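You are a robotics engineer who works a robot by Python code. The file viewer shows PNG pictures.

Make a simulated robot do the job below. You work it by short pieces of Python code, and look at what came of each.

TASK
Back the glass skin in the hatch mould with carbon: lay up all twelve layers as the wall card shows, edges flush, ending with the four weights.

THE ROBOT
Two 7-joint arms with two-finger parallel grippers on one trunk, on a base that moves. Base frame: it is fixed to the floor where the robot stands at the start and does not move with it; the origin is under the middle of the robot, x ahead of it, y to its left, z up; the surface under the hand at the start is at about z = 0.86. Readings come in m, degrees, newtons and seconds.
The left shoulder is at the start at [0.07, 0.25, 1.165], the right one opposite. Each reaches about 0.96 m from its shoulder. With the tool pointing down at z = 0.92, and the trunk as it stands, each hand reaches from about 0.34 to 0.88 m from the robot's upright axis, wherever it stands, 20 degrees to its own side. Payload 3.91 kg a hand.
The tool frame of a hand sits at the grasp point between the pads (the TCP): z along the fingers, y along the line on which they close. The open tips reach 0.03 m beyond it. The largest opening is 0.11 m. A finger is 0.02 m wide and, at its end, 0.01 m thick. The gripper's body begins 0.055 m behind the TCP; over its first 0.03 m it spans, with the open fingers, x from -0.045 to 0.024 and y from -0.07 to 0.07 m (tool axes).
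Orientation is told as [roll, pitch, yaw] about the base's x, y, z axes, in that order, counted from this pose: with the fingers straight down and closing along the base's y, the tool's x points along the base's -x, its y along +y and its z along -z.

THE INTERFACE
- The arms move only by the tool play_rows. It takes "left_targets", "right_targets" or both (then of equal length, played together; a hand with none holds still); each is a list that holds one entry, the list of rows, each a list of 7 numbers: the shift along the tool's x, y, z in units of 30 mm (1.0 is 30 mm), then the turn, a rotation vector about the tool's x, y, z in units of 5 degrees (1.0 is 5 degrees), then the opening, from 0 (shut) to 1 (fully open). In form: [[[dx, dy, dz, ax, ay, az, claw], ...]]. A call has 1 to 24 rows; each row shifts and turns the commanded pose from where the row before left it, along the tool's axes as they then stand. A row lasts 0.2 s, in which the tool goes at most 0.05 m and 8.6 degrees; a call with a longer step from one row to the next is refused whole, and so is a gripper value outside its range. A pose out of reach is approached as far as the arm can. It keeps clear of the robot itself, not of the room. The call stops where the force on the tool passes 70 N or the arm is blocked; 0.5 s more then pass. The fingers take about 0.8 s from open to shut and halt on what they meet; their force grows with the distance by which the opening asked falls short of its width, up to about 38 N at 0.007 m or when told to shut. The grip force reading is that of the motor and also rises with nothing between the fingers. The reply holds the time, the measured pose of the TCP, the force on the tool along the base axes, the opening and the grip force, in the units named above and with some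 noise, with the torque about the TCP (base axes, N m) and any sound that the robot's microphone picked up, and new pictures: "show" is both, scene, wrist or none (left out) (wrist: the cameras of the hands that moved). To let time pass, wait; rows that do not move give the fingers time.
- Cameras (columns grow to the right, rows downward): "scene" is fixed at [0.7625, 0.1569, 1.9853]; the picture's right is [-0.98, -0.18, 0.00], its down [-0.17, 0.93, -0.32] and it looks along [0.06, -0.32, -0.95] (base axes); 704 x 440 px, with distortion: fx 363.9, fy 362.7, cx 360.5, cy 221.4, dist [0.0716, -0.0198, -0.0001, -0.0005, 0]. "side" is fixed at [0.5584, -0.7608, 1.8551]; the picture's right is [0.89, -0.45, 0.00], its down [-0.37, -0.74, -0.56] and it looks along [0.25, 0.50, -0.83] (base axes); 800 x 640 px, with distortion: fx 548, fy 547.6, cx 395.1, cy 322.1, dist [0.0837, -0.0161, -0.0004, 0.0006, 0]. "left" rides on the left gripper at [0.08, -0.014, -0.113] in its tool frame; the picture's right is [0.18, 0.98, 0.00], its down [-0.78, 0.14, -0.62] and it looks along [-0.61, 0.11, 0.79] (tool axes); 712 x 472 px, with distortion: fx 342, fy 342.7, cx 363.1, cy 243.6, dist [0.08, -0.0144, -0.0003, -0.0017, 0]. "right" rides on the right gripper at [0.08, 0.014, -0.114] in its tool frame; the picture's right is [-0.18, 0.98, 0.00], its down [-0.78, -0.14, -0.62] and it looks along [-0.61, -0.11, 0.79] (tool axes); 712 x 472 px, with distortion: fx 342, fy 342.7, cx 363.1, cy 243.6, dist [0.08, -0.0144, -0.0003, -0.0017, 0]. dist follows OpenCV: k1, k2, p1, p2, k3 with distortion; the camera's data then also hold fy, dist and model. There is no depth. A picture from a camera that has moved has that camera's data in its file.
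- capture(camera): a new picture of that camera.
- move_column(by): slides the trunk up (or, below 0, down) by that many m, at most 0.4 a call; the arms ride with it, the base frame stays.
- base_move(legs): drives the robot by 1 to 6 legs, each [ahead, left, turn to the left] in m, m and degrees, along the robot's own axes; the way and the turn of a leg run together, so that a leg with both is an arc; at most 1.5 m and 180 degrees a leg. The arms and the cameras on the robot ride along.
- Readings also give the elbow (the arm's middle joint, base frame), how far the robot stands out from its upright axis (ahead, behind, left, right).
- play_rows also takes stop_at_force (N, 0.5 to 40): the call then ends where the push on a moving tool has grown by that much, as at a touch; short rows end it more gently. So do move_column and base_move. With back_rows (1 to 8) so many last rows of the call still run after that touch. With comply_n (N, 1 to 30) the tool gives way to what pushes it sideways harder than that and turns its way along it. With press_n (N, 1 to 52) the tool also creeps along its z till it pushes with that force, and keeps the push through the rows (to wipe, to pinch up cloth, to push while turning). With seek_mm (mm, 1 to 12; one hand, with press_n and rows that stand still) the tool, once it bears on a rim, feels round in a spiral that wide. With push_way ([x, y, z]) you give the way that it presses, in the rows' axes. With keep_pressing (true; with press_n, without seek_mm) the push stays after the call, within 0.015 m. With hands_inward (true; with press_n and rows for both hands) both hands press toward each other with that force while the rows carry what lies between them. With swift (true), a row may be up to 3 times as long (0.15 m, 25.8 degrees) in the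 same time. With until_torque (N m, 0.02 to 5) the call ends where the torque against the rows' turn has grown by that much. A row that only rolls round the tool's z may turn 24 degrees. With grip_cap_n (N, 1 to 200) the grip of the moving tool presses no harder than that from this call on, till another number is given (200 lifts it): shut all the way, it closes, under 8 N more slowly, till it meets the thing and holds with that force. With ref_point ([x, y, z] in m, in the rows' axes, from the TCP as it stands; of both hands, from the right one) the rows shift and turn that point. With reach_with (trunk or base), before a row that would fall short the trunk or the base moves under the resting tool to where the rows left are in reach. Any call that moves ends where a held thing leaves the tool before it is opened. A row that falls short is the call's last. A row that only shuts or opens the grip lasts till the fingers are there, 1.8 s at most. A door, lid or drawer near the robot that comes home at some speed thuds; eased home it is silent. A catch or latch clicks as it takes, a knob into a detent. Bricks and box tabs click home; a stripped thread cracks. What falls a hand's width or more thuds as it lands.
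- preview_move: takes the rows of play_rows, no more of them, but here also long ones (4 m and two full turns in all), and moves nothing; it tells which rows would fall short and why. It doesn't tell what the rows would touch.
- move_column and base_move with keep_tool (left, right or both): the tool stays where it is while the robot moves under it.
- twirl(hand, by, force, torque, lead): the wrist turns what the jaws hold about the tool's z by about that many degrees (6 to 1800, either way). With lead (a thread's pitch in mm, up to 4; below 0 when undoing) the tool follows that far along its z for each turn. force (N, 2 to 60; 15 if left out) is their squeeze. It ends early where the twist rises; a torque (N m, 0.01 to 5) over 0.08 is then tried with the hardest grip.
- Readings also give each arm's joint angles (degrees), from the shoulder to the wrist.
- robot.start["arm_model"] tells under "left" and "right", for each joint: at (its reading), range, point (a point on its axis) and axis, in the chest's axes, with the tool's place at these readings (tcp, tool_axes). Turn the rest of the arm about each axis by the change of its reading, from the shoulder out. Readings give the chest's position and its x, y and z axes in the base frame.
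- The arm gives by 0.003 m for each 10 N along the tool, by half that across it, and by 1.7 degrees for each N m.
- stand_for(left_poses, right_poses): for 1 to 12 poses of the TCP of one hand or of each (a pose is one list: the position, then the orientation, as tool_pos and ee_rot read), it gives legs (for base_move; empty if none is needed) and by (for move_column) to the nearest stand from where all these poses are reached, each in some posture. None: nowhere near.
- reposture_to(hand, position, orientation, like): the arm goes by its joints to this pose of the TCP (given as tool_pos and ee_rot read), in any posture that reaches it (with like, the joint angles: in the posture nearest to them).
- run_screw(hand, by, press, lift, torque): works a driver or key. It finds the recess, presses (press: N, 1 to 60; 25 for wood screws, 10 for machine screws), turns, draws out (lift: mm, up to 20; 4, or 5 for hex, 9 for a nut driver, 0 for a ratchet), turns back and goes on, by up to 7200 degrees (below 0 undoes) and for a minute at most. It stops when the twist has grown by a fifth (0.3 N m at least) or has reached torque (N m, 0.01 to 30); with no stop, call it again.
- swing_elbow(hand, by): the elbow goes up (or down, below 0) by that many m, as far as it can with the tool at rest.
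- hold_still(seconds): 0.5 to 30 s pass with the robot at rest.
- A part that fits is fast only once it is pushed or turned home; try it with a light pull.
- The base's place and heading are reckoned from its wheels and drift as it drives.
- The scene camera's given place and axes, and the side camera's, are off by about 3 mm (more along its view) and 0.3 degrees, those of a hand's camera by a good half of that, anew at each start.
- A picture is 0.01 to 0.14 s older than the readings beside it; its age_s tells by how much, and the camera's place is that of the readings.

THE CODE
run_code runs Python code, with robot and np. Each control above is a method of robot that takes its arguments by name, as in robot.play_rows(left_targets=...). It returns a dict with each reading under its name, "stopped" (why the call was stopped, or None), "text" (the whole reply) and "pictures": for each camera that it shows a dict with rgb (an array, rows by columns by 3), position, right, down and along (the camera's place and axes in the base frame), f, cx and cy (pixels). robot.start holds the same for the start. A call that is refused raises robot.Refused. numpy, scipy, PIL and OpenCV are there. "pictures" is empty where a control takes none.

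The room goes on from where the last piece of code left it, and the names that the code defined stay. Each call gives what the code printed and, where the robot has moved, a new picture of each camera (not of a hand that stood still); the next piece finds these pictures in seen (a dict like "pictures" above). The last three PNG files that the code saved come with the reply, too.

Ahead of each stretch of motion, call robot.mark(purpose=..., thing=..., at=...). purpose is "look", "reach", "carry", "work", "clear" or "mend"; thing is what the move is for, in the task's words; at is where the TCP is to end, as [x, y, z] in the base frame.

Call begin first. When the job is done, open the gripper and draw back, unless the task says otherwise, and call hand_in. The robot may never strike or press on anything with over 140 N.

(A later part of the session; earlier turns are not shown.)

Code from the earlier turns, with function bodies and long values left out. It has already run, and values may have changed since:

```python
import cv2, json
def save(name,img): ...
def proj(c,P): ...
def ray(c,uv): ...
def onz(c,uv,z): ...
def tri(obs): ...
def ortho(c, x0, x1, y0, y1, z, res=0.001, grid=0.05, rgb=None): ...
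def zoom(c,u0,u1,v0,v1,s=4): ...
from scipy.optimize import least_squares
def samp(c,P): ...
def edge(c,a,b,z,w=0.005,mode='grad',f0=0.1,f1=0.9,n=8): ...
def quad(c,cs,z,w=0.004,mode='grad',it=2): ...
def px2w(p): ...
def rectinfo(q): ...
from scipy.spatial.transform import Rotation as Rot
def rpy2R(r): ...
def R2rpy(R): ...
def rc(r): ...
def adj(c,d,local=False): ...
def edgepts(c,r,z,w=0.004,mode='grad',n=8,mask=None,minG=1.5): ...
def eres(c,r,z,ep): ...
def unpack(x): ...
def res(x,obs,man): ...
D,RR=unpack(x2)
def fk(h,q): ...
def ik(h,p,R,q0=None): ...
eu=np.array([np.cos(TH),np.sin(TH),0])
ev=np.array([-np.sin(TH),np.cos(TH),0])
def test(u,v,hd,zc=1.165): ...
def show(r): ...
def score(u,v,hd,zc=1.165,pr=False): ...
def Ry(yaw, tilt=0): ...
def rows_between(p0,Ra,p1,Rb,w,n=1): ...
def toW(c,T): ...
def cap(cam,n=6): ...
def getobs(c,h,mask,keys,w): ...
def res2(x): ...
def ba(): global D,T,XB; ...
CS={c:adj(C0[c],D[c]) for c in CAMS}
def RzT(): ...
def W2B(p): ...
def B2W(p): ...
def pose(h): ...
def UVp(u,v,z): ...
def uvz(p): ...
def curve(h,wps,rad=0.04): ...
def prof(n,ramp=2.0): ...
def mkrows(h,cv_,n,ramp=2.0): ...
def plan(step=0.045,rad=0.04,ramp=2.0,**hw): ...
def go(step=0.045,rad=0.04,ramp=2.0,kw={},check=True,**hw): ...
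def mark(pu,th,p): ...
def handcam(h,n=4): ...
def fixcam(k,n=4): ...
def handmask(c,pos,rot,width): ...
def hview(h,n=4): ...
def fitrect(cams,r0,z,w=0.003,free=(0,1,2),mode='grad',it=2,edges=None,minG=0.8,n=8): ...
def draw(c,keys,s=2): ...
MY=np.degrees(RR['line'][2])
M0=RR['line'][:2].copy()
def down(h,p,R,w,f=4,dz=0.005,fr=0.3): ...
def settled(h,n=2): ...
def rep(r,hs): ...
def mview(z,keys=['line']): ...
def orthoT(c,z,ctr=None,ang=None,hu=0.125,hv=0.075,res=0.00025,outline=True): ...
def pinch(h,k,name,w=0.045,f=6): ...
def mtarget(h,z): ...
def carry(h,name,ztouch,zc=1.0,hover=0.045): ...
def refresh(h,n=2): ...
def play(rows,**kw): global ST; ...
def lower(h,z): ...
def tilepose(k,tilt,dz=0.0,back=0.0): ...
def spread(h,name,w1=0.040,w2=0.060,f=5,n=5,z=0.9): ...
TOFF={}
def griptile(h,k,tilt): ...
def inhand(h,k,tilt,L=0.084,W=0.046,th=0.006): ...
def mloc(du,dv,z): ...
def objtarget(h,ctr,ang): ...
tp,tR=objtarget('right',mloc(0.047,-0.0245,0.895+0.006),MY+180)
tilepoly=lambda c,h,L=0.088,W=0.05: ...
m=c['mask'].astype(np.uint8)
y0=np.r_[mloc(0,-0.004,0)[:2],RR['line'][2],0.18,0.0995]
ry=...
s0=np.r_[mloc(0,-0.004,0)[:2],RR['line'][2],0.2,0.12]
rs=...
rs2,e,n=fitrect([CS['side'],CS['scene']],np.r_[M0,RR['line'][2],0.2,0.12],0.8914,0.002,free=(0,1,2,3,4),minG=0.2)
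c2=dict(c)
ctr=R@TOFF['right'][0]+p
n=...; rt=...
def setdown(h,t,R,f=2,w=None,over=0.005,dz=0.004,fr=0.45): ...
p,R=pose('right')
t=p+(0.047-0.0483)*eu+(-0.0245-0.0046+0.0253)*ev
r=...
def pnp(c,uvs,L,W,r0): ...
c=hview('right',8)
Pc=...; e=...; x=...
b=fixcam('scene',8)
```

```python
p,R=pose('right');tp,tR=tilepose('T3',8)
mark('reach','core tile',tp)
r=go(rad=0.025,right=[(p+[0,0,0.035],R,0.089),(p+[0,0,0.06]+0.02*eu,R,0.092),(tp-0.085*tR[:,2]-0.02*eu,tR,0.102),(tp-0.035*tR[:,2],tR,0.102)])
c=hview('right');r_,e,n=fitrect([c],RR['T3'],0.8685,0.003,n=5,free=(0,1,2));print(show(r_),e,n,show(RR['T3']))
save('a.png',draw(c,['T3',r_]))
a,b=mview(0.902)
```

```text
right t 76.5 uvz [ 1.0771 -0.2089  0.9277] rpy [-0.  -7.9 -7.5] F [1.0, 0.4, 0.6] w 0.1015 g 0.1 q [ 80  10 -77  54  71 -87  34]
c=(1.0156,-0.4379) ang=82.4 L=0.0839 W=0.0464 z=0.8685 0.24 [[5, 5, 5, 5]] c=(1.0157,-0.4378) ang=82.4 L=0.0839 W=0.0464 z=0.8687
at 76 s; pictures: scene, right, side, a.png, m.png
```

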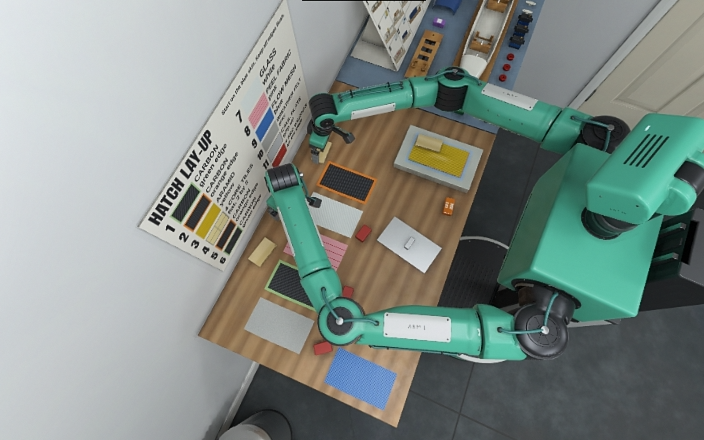

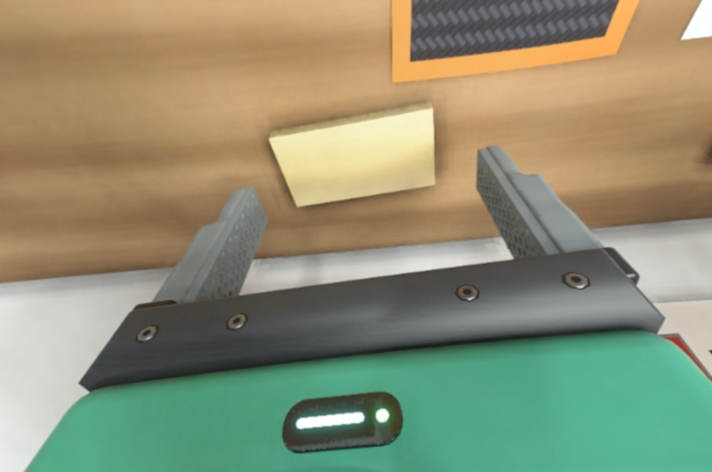

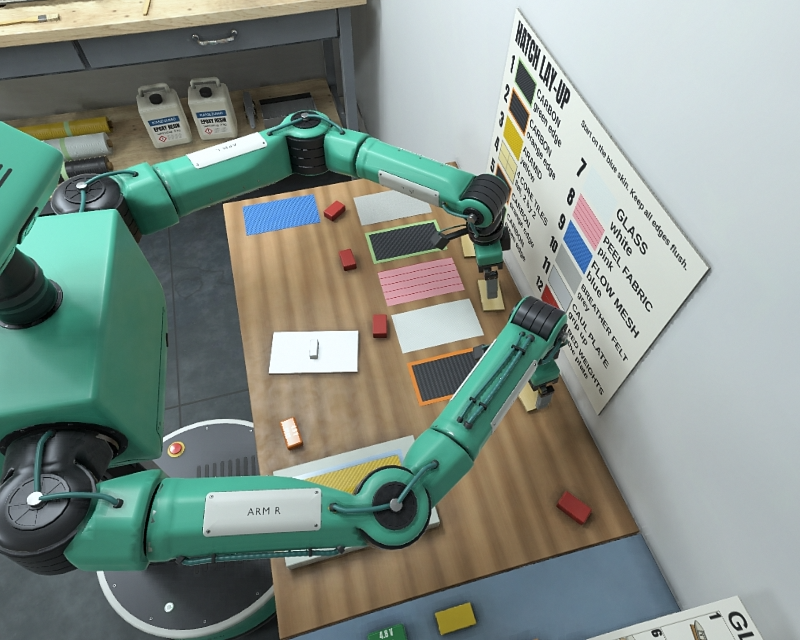

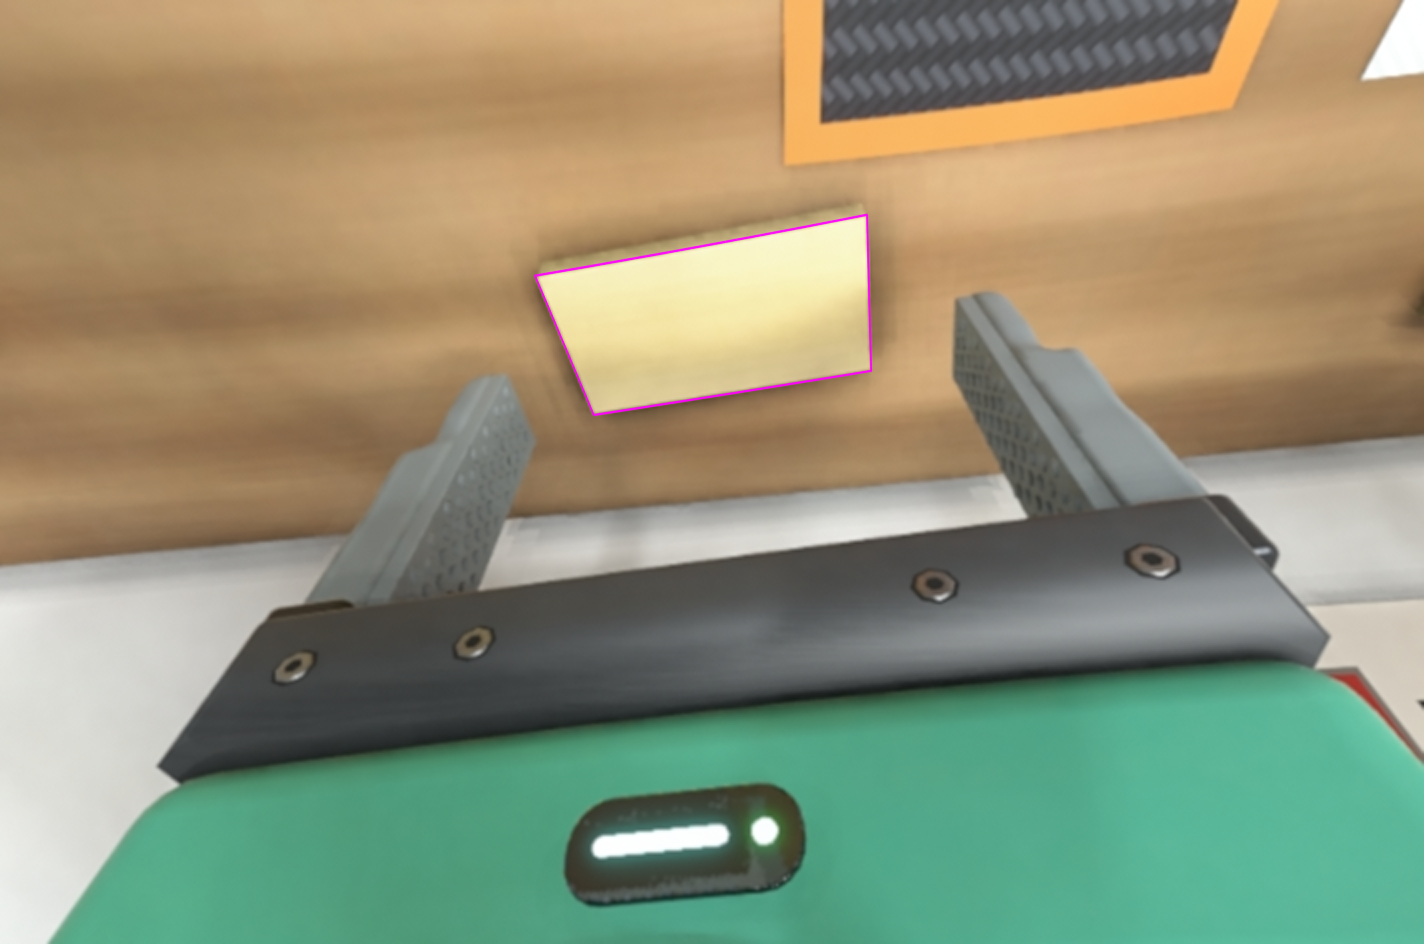

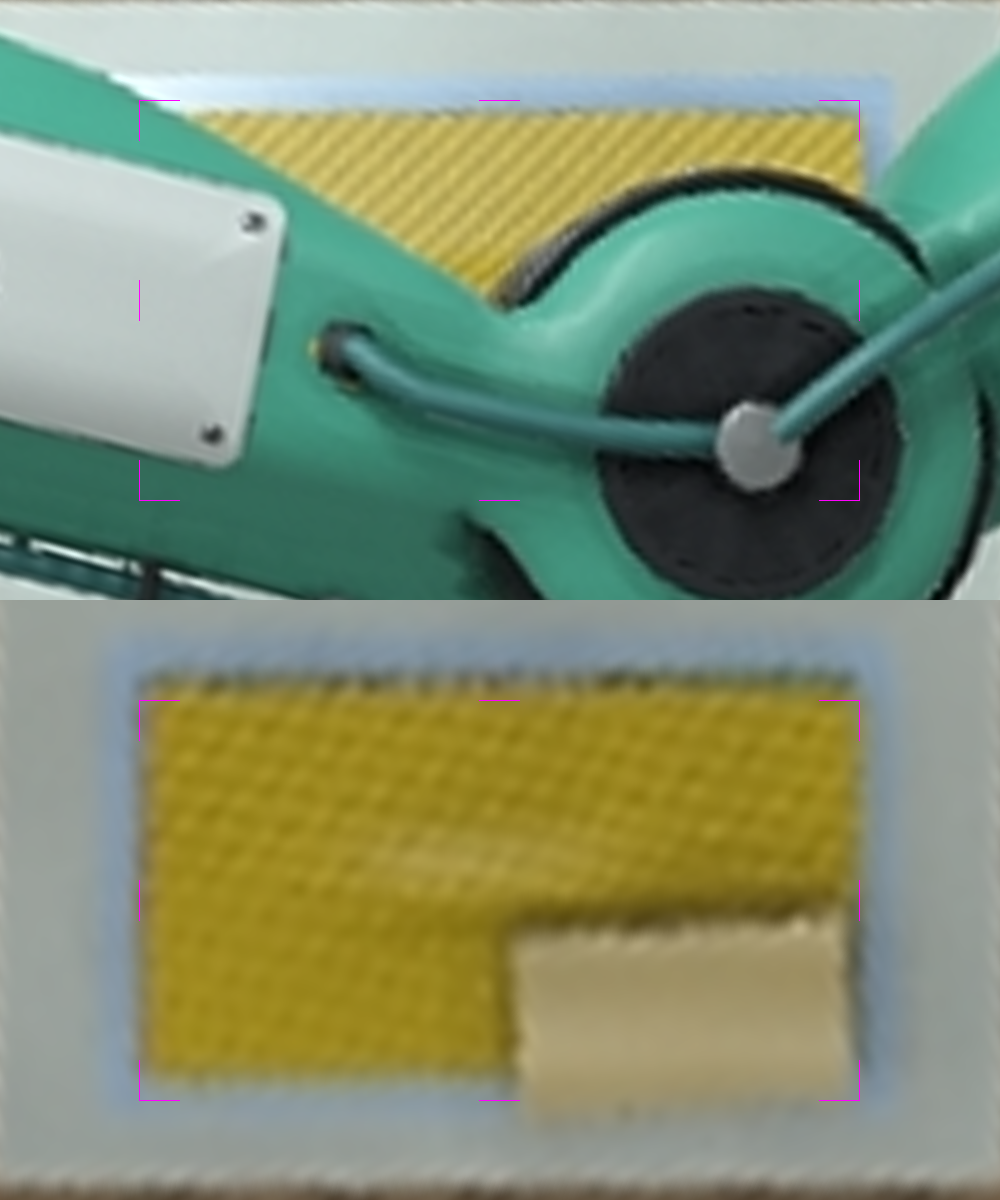

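```python
RR['T3'][:3]=r_[:3]
r=griptile('right','T3',8)
assert 0.080<r['right_width']<0.086
inhand('right','T3',8)
tp,tR=objtarget('right',mloc(-0.0485,-0.0245-0.004,0.896+0.006),MY+180);print(uvz(tp),R2rpy(tR))
p,R=pose('right');mark('carry','core tile',tp)
r=go(step=0.04,rad=0.03,right=[(p-0.045*R[:,2],R,0),(p+[0,0,0.085]-0.05*eu,R,0),(tp+[0,0,0.06],tR,0),(tp+[0,0,0.022],tR,0)])
def tilepoly(c,h,L=0.09,W=0.052):
    p,R=pose(h);return proj(c,(np.array([[x,y,z] for x in(-L/2,L/2) for y in(-W/2,W/2) for z in(0,-0.008)])@TOFF[h][1].T+TOFF[h][0])@R.T+p)
def rel(r_,rs):
    d=r_[:2]-rs[:2];a=np.array([np.cos(rs[2]),np.sin(rs[2])]);return np.array([d@a,d@[-a[1],a[0]]])
def hoverfit(h,guess=(0,0)):
    c=hview(h,6);p,R=pose(h);m0=c['mask'].copy()
    m=m0.astype(np.uint8);cv2.fillConvexPoly(m,cv2.convexHull(tilepoly(c,h).astype(np.int32)),1);c['mask']=m>0
    s0=np.r_[mloc(*guess,0)[:2],RR['line'][2],0.2,0.12]
    rs,e,n=fitrect([c],s0,0.8908,0.004,free=(0,1,2),n=10,minG=0.4,it=3);print('skin',show(rs),e,n,uvz(rs[:2]-M0))
    c2=dict(c);c2['mask']=None;ctr=R@TOFF[h][0]+p
    rt,e,n=fitrect([c2],np.r_[ctr[:2],RR['line'][2],0.0838,0.046],ctr[2],0.0015,free=(0,1,2,5),n=6,minG=0.4);print('tile',show(rt),e,n,'rel',np.round(rel(rt,rs),4))
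    return c,rs,rt
c,rs,rt=hoverfit('right',(0,-0.0045));save('a.png',draw(c,[rs,rt]))
```

```text
STOPPED stopped in row 7 (right hand): the force on the tool changed by as much as was asked; the 
right t 78.8 uvz [ 1.0826 -0.214   0.8922] rpy [-0.2 -8.  -7.5] F [0.1, -0.1, 0.8] w 0.1004 g 0.1 q [ 78  10 -77  52  69 -84  32]
right t 81.0 uvz [ 1.0814 -0.2163  0.892 ] rpy [-0.2 -8.  -7.6] F [0.5, -0.1, 0.4] w 0.083 g 14.5 q [ 78  10 -77  52  69 -84  32]
tcp-plan [-0.0002 -0.0026 -0.0009]
in hand c=(1.0167,-0.4414) ang=82.4 L=0.0840 W=0.0460 z=0.8671 0.37 [[6, 6, 6, 6]]
in tool [-0.0021 -0.0006  0.0254] dyaw -0.02
[ 0.659  -0.3712  0.9268] [-0.18400233 -7.98695031 78.17309782]
right t 85.7 uvz [ 0.6565 -0.371   0.9449] rpy [-0.7 -8.4 78.1] F [-0.3, -0.3, 0.4] w 0.083 g 14.5 q [ 67  69 -71 140  86 -87 -24]
skin c=(0.6197,-0.4815) ang=-7.2 L=0.2000 W=0.1200 z=0.8908 1.32 [[8, 10, 1, 6]] [-0.0005 -0.003   0.    ]
tile c=(0.5654,-0.4968) ang=-11.5 L=0.0838 W=0.0460 z=0.9218 0.09 [[6, 6, 6, 6]] rel [-0.0519 -0.022 ]
at 86 s; pictures: scene, right, side, g.png, a.png
```

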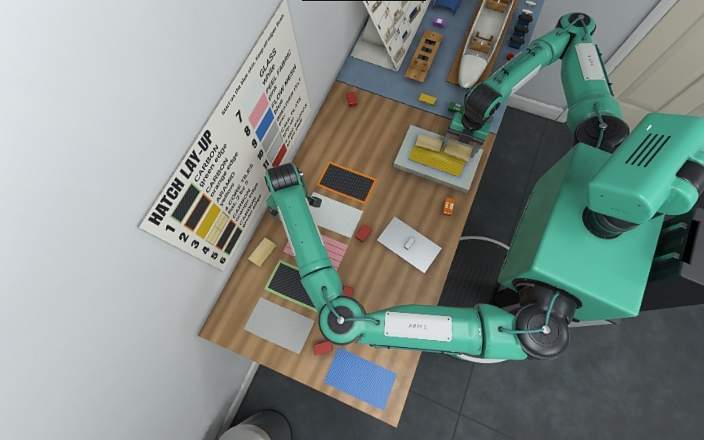

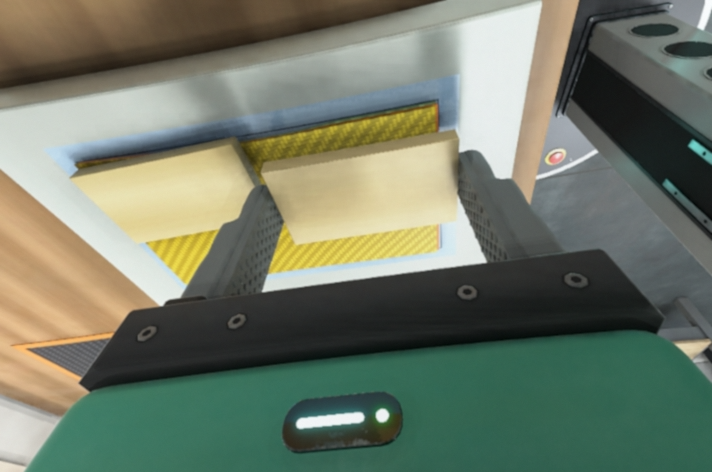

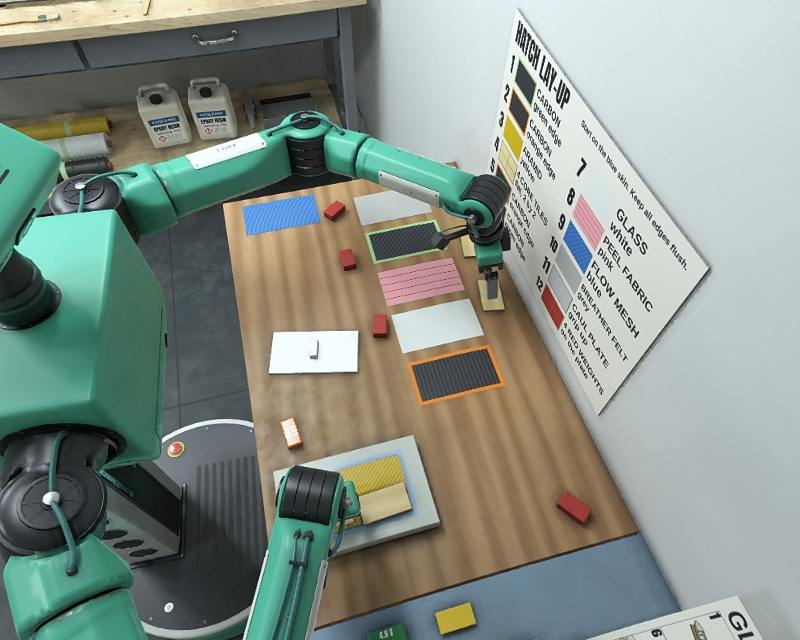

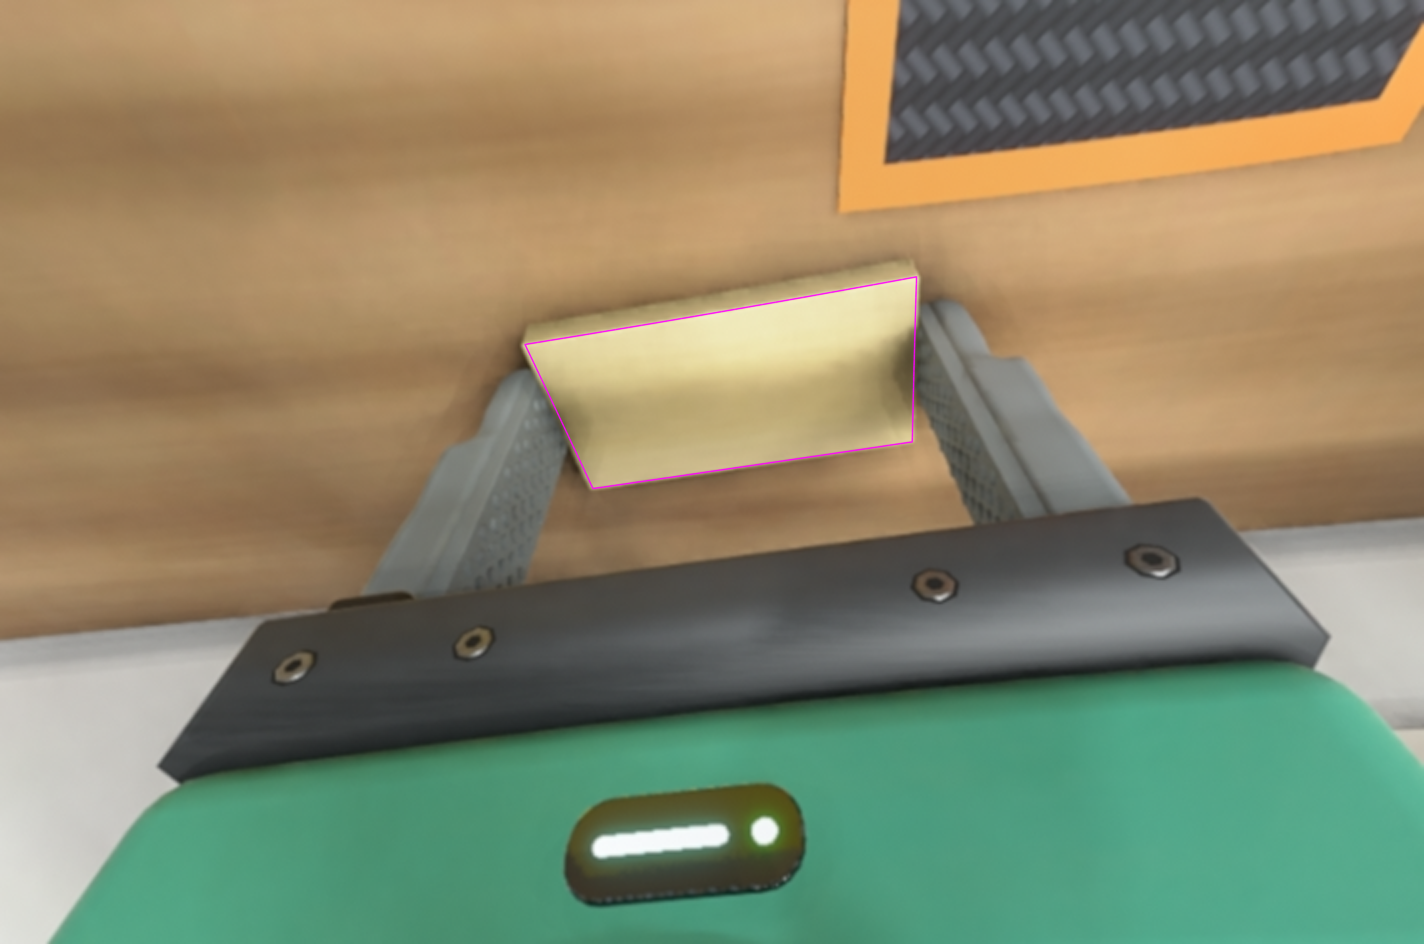

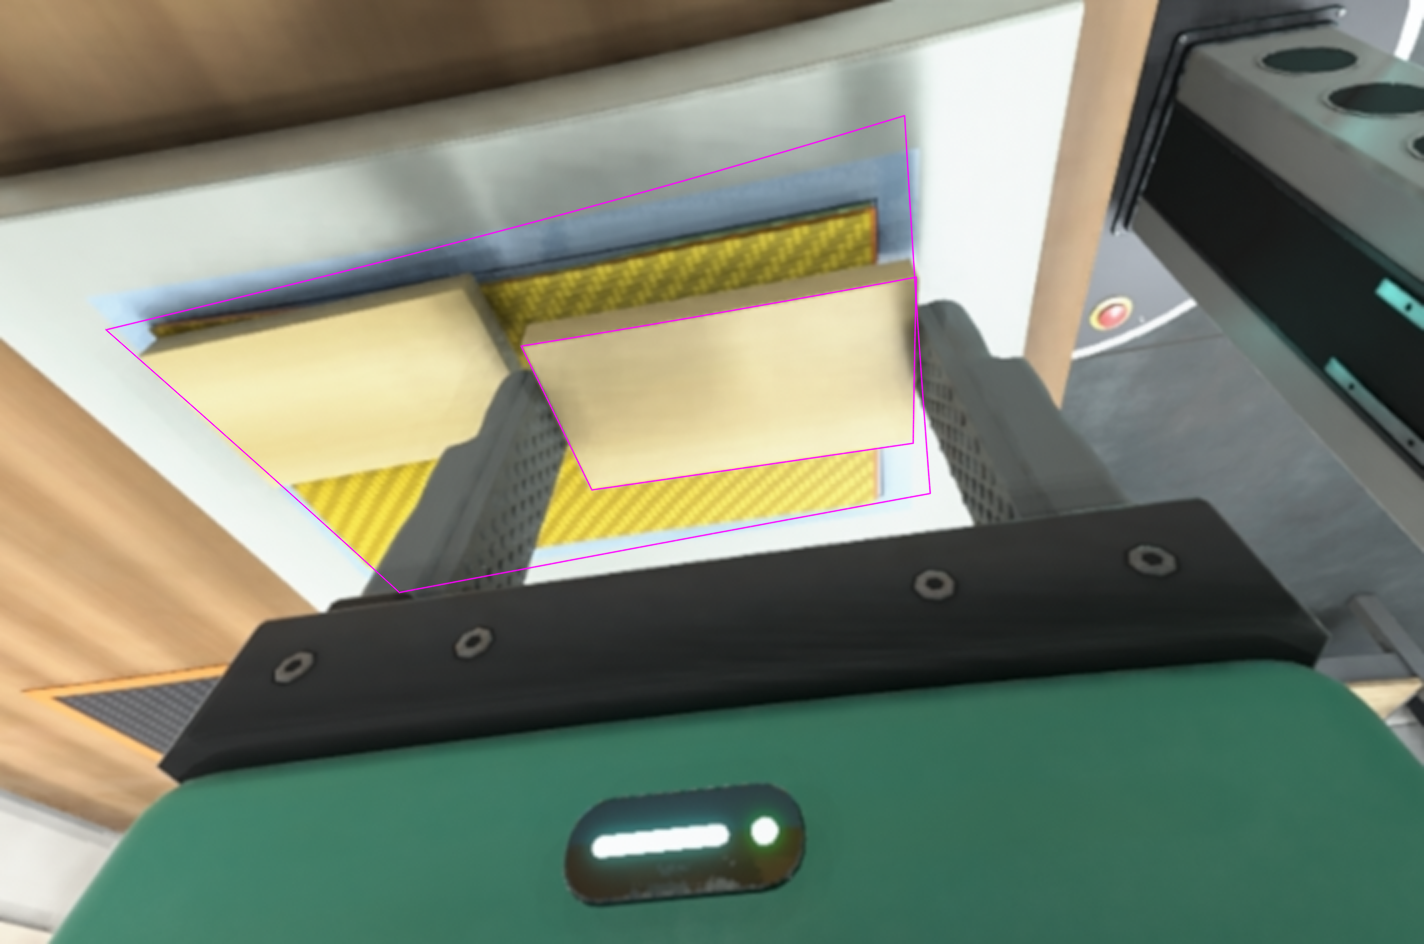

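```python
def ml(p):
    d=np.asarray(p)[...,:2]-M0;th=RR['line'][2];return np.round(np.stack([d@[np.cos(th),np.sin(th)],d@[-np.sin(th),np.cos(th)]],-1),4)
def bp(c,pts,z,s=2): return ml(onz(c,(np.array(pts)+0.5)/s-0.5,z))
print('skin',bp(c,[(919,149),(90,297)],0.8908),'line',bp(c,[(877,200)],0.8908),'yellow',bp(c,[(874,207),(877,497)],0.895))
print('tile1 top',bp(c,[(463,287),(139,355),(297,486),(508,372)],0.903),'held',ml(rt[:2]))
a=fixcam('side',6);save('a.png',cv2.rotate(orthoT(a,0.902),cv2.ROTATE_90_CLOCKWISE))
save('b.png',cv2.rotate(orthoT(c,0.8908),cv2.ROTATE_90_CLOCKWISE))
```

```text
skin [[-0.0986 -0.0635]
 [ 0.1001 -0.0632]] line [[-0.0896 -0.0543]] yellow [[-0.0883 -0.0549]
 [-0.0871  0.0425]]
tile1 top [[ 0.0065 -0.0574]
 [ 0.0892 -0.0531]
 [ 0.0823 -0.0053]
 [ 0.0064 -0.0332]] held [-0.0505 -0.029 ]
at 86 s; pictures: a.png, b.png
```

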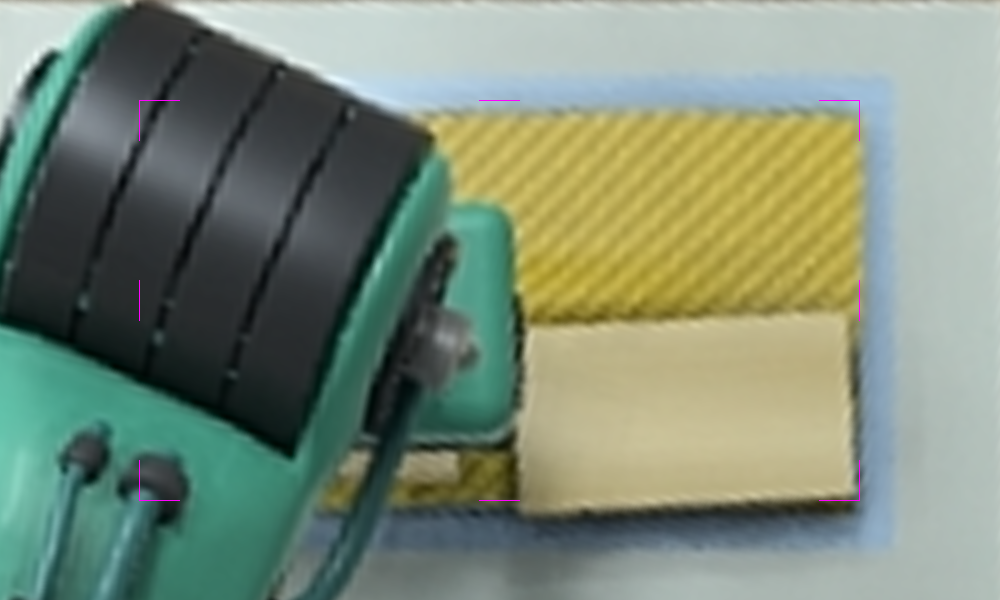

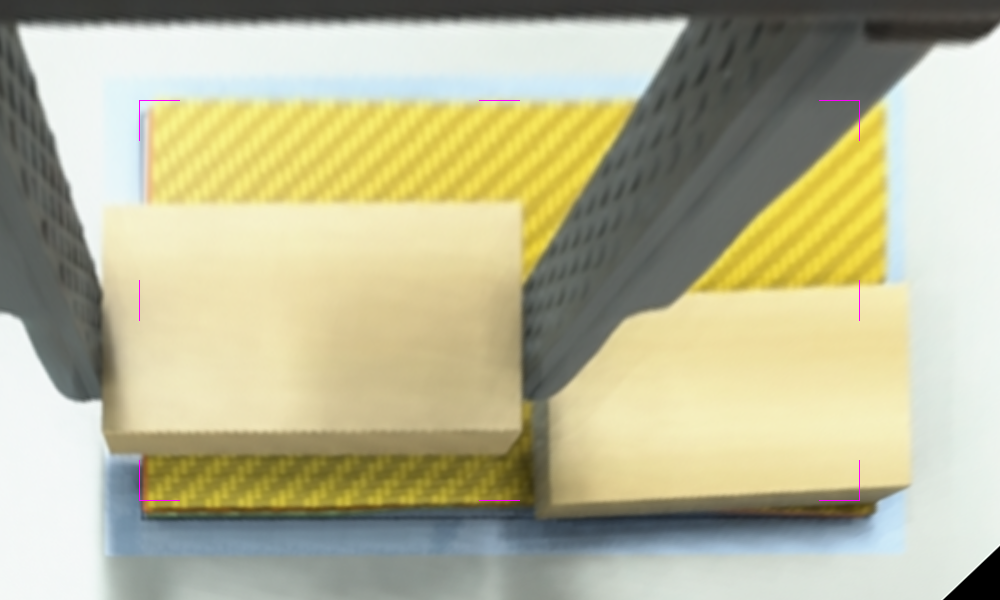

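```python
p,R=pose('right')
t=p+0.0025*eu+0.0021*ev;t[2]=0.9272
r=setdown('right',t,tR,over=0.0,f=1.5)
c1=hview('right',2)
mark('clear','core tile',t+[0,0,0.05])
r=play({'right':[[0,0,0,0,0,0,0.0875/0.11]]})
c=hview('right');save('a.png',np.vstack([zoom(c1,0,520,60,300,2),zoom(c,0,520,60,300,2)]))
```

```text
right t 87.0 uvz [ 0.658  -0.3699  0.929 ] rpy [-0.3 -7.7 77.9] F [0.1, -0.1, 0.5] w 0.083 g 15.0 q [ 65  68 -72 140  83 -86 -24]
err [-0.001  -0.0011  0.0018]
right t 87.6 uvz [ 0.6596 -0.3706  0.9272] rpy [-0.4 -7.8 78.1] F [-0.4, 0.2, 0.6] w 0.0874 g 0.1 q [ 65  68 -72 139  83 -86 -24]
at 88 s; pictures: scene, right, side, a.png
```

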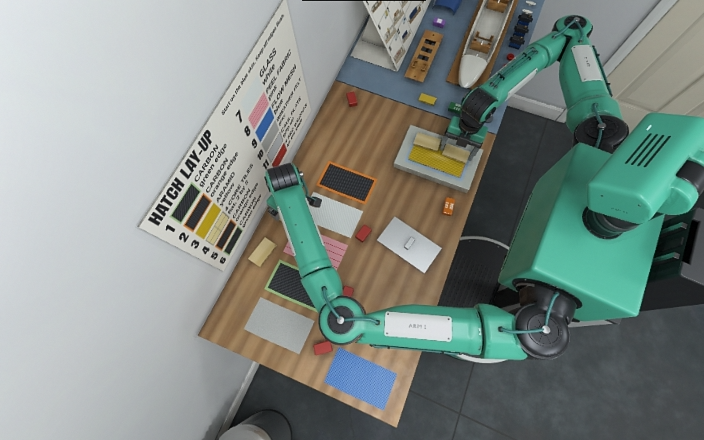

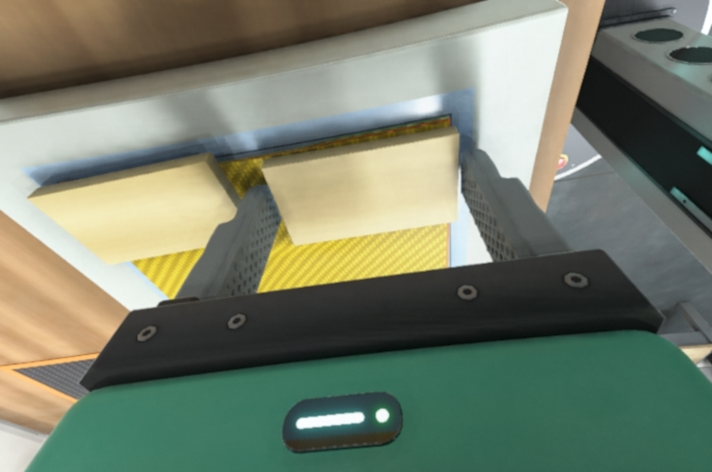

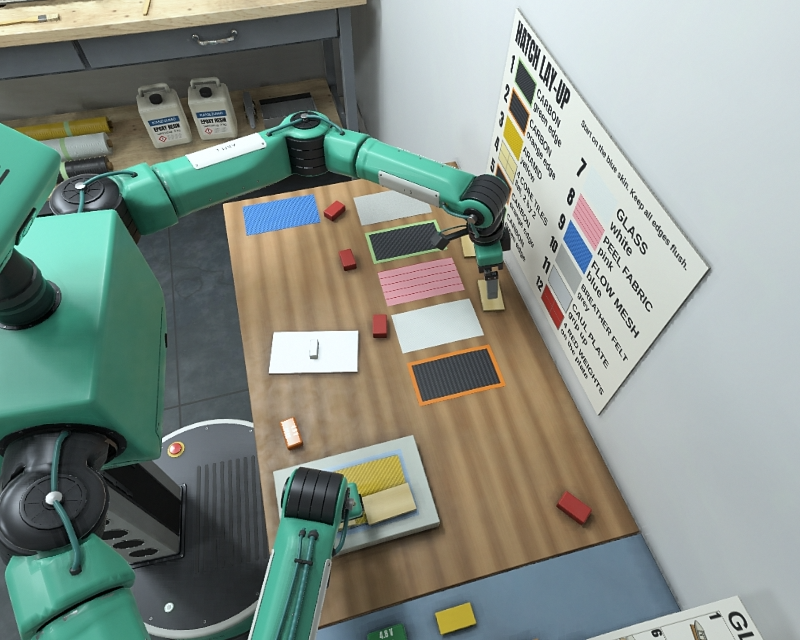

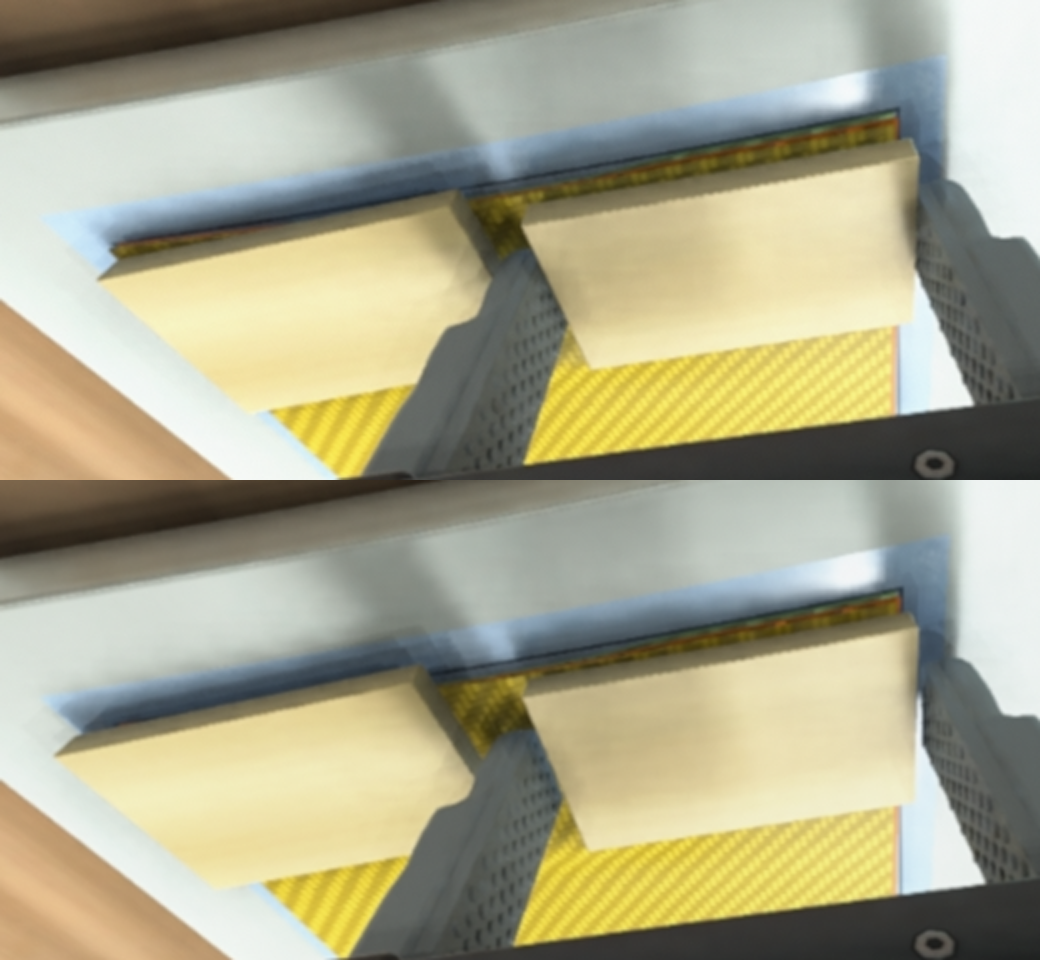

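```python
c=hview('right',8);a=fixcam('side',8);b=fixcam('scene',8)
save('a.png',np.vstack([cv2.rotate(orthoT(x,0.902),cv2.ROTATE_90_CLOCKWISE) for x in(a,c)]))
r1,e,n=fitrect([a],np.r_[mloc(0.056,-0.031,0)[:2],RR['line'][2]+0.03,0.0838,0.046],0.902,0.003,n=6);print(show(r1),e,n,ml(r1[:2]),ml(rc(r1)))
save('b.png',zoom(c,20,330,130,290,4))
```

```text
c=(0.6669,-0.5196) ang=-9.1 L=0.0838 W=0.0460 z=0.9020 0.06 [[6, 6, 6, 6]] [ 0.0535 -0.0306] [[ 0.0943 -0.0056]
 [ 0.0964 -0.0516]
 [ 0.0127 -0.0555]
 [ 0.0105 -0.0096]]
at 88 s; pictures: a.png, b.png
```

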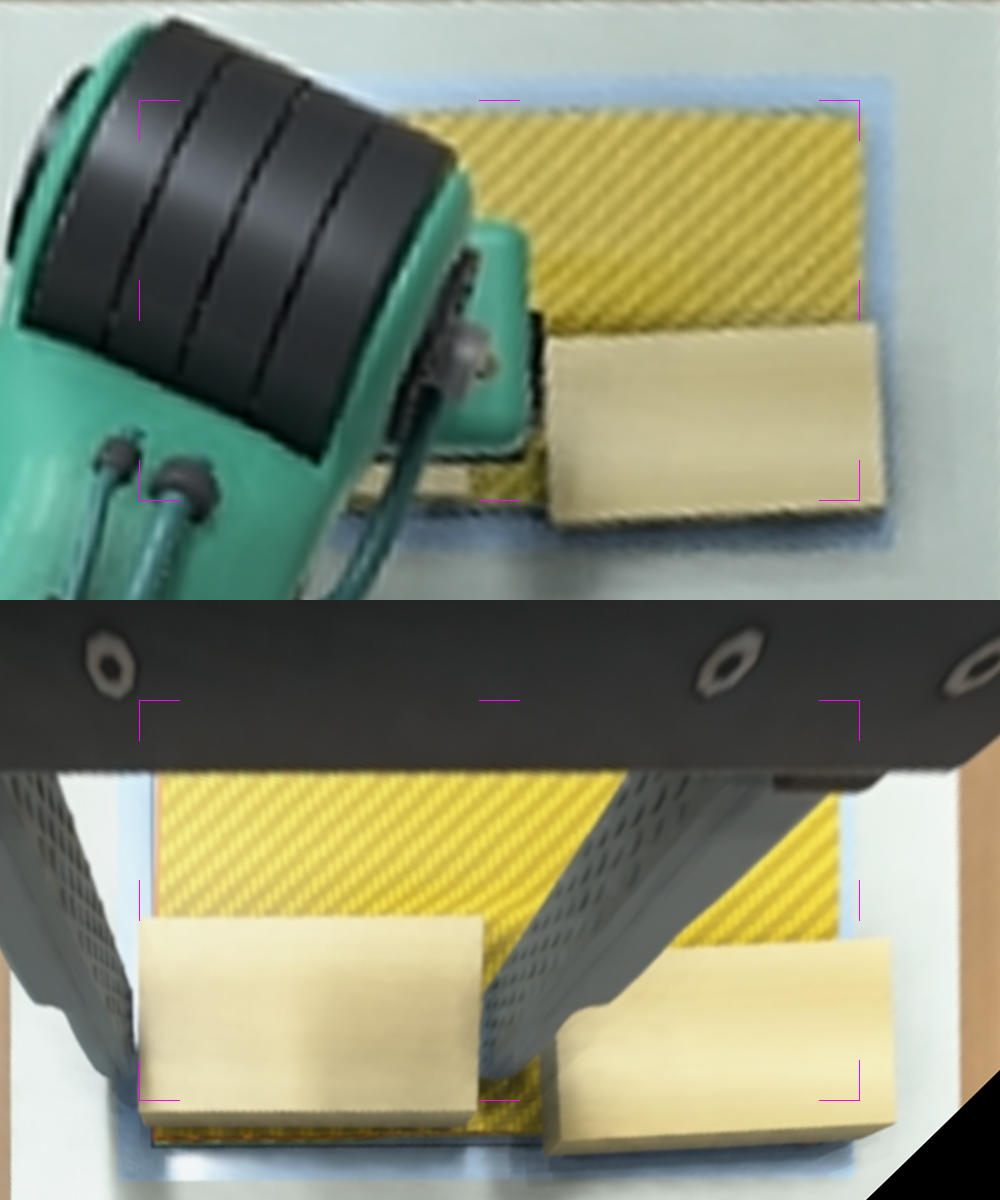

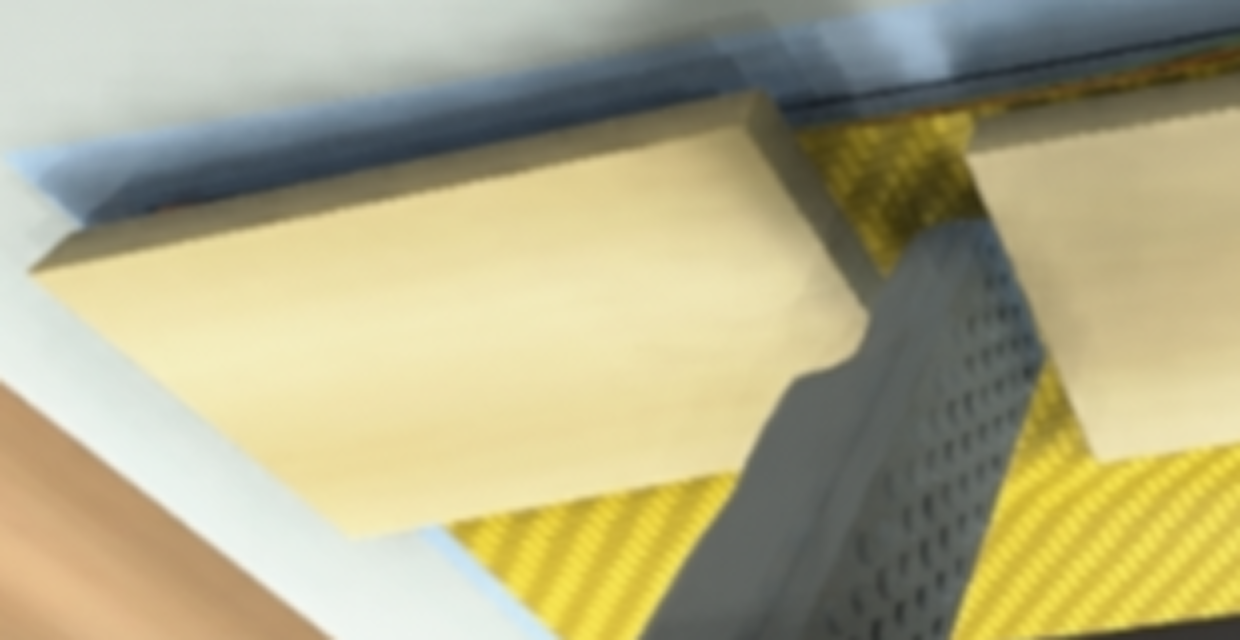

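```python
p,R=pose('right');ya=np.degrees(r1[2]);a1=np.array([np.cos(r1[2]),np.sin(r1[2]),0])
g=np.r_[r1[:2],0.9275]+0.008*a1;gR=Ry(ya)
mark('mend','core tile',g)
r=go(rad=0.015,step=0.042,right=[(p+[0,0,0.03],R,0.0875),(g+[0,0,0.04],gR,0.064),(g+[0,0,0.022],gR,0.064)])
c=hview('right',6)
rt,e,n=fitrect([c],r1,0.903,0.004,n=6,free=(0,1,2,5),it=3);print(show(rt),e,n,ml(rt[:2]))
save('a.png',draw(c,[rt,np.r_[M0,RR['line'][2],0.2,0.12,0.8908]]))
```

```text
right t 91.1 uvz [ 0.7708 -0.3638  0.9497] rpy [-0.2  0.5 -8.9] F [0.3, -0.6, 0.4] w 0.0646 g 0.0 q [ 72  54 -72 122  83 -98  58]
c=(0.6664,-0.5209) ang=-9.1 L=0.0838 W=0.0460 z=0.9028 0.03 [[6, 6, 6, 6]] [ 0.0533 -0.0319]
at 91 s; pictures: scene, right, side, a.png
```

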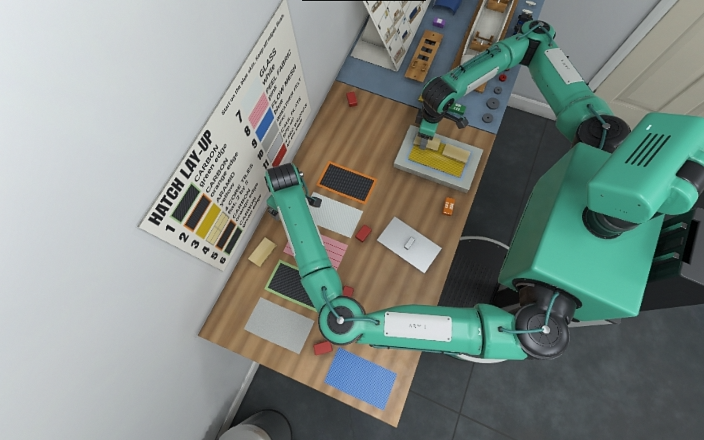

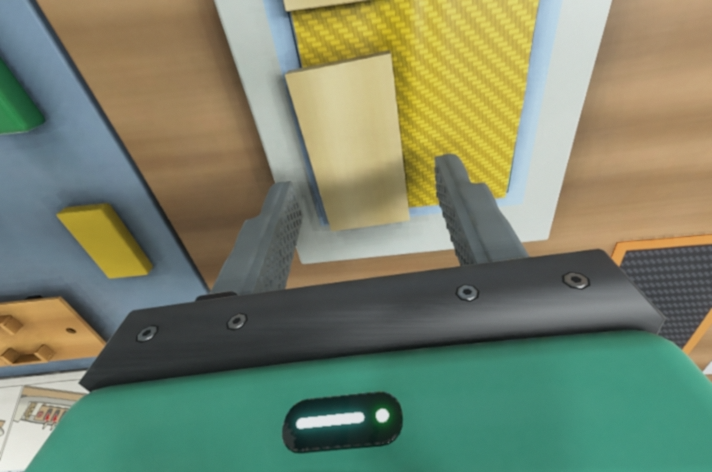

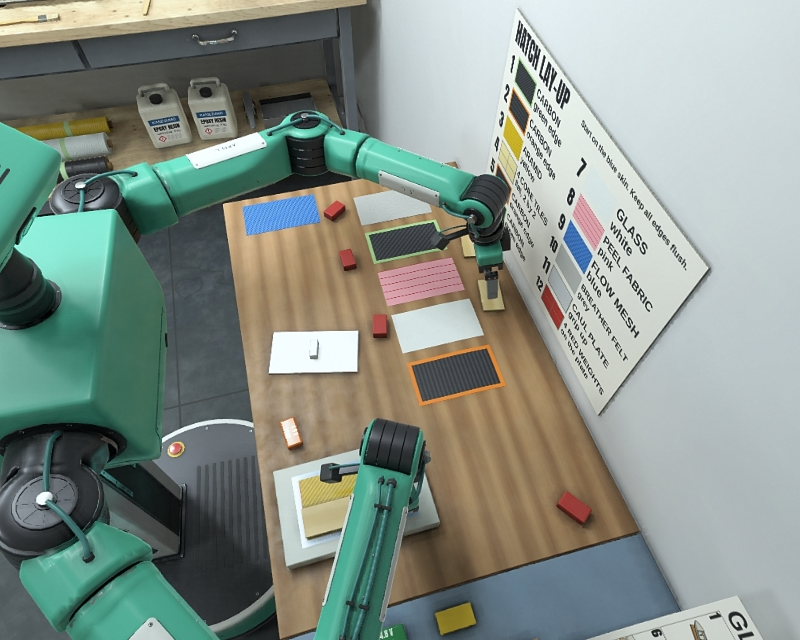

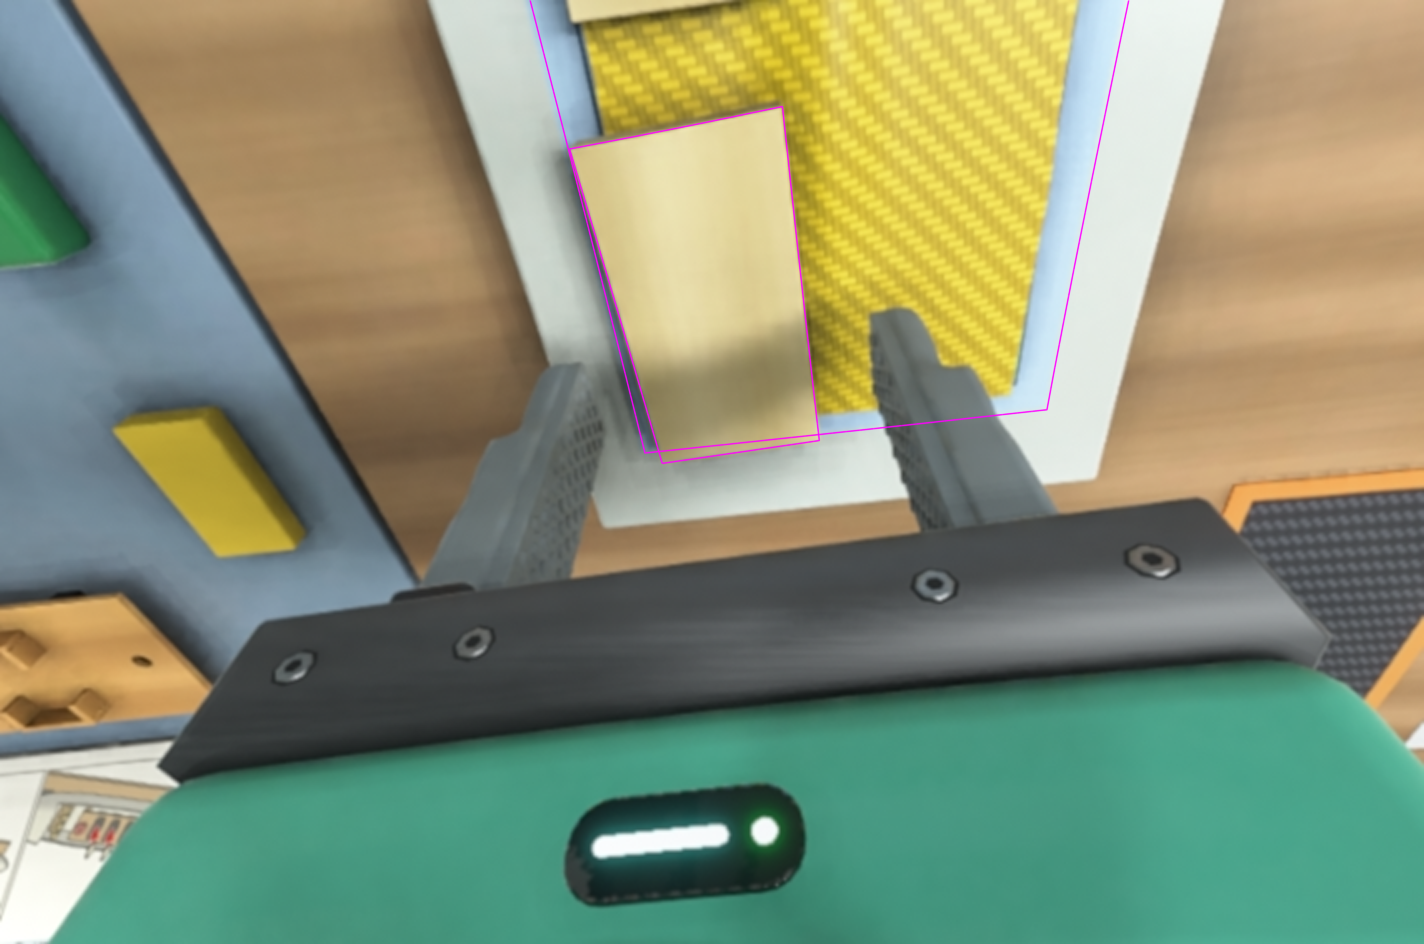

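```python
g=np.r_[rt[:2],0.9270]+0.008*a1;gR=Ry(np.degrees(rt[2]))
r=go(step=0.009,rad=0.004,ramp=1.5,right=[(g+[0,0,0.012],gR,0.060),(g,gR,0.060)])
r=play({'right':[[0,0,0,0,0,0,0]]},grip_cap_n=9)
assert 0.043<r['right_width']<0.048
p,R=pose('right');c=hview('right',3);c['mask']=None
r2,e,n=fitrect([c],rt,rt[5],0.003,n=6,free=(0,1,2,5),it=3);print(show(r2),e,n,ml(r2[:2]))
TOFF['right']=(R.T@(np.r_[r2[:2],r2[5]]-p),R.T@Rot.from_euler('z',r2[2]).as_matrix())
t,tR=objtarget('right',mloc(0.0465,-0.0253,r2[5]+0.0005),MY);print(uvz(t),R2rpy(tR))
mark('mend','core tile',t)
r=go(step=0.005,rad=0.002,ramp=1.0,right=[(p+[0,0,0.005],R,0),(t+[0,0,0.005],tR,0),(t,tR,0)])
c1=hview('right',3);c1['mask']=None
r3,e,n=fitrect([c1],np.r_[mloc(0.0465,-0.0253,0)[:2],RR['line'][2],0.0838,0.046],rt[5],0.003,n=6,free=(0,1,2,5),it=3);print(show(r3),e,n,ml(r3[:2]))
save('a.png',draw(c1,[r3,np.r_[M0,RR['line'][2],0.2,0.12,0.8908]]))
```

```text
right t 92.3 uvz [ 0.7704 -0.3687  0.9257] rpy [ 0.1 -0.  -9.2] F [-0.2, -0.2, 0.0] w 0.0601 g 0.1 q [ 69  55 -73 122  80 -95  58]
right t 93.7 uvz [ 0.77   -0.3693  0.927 ] rpy [ 0.4  0.3 -9.2] F [-0.2, -0.2, 0.5] w 0.0452 g 9.9 q [ 69  55 -73 122  80 -95  58]
c=(0.6662,-0.5226) ang=-9.2 L=0.0838 W=0.0460 z=0.9038 0.13 [[6, 6, 6, 6]] [ 0.0534 -0.0336]
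[ 0.763  -0.3614  0.9275] [  0.37558503   0.34437053 -11.83476483]
right t 95.4 uvz [ 0.7632 -0.3603  0.9265] rpy [  0.2  -0.1 -11.9] F [-0.2, 0.3, 1.3] w 0.0452 g 9.4 q [ 69  54 -73 123  80 -96  62]
c=(0.6617,-0.5122) ang=-11.9 L=0.0838 W=0.0460 z=0.9031 0.08 [[6, 6, 6, 6]] [ 0.0469 -0.0243]
at 95 s; pictures: scene, right, side, a.png
```

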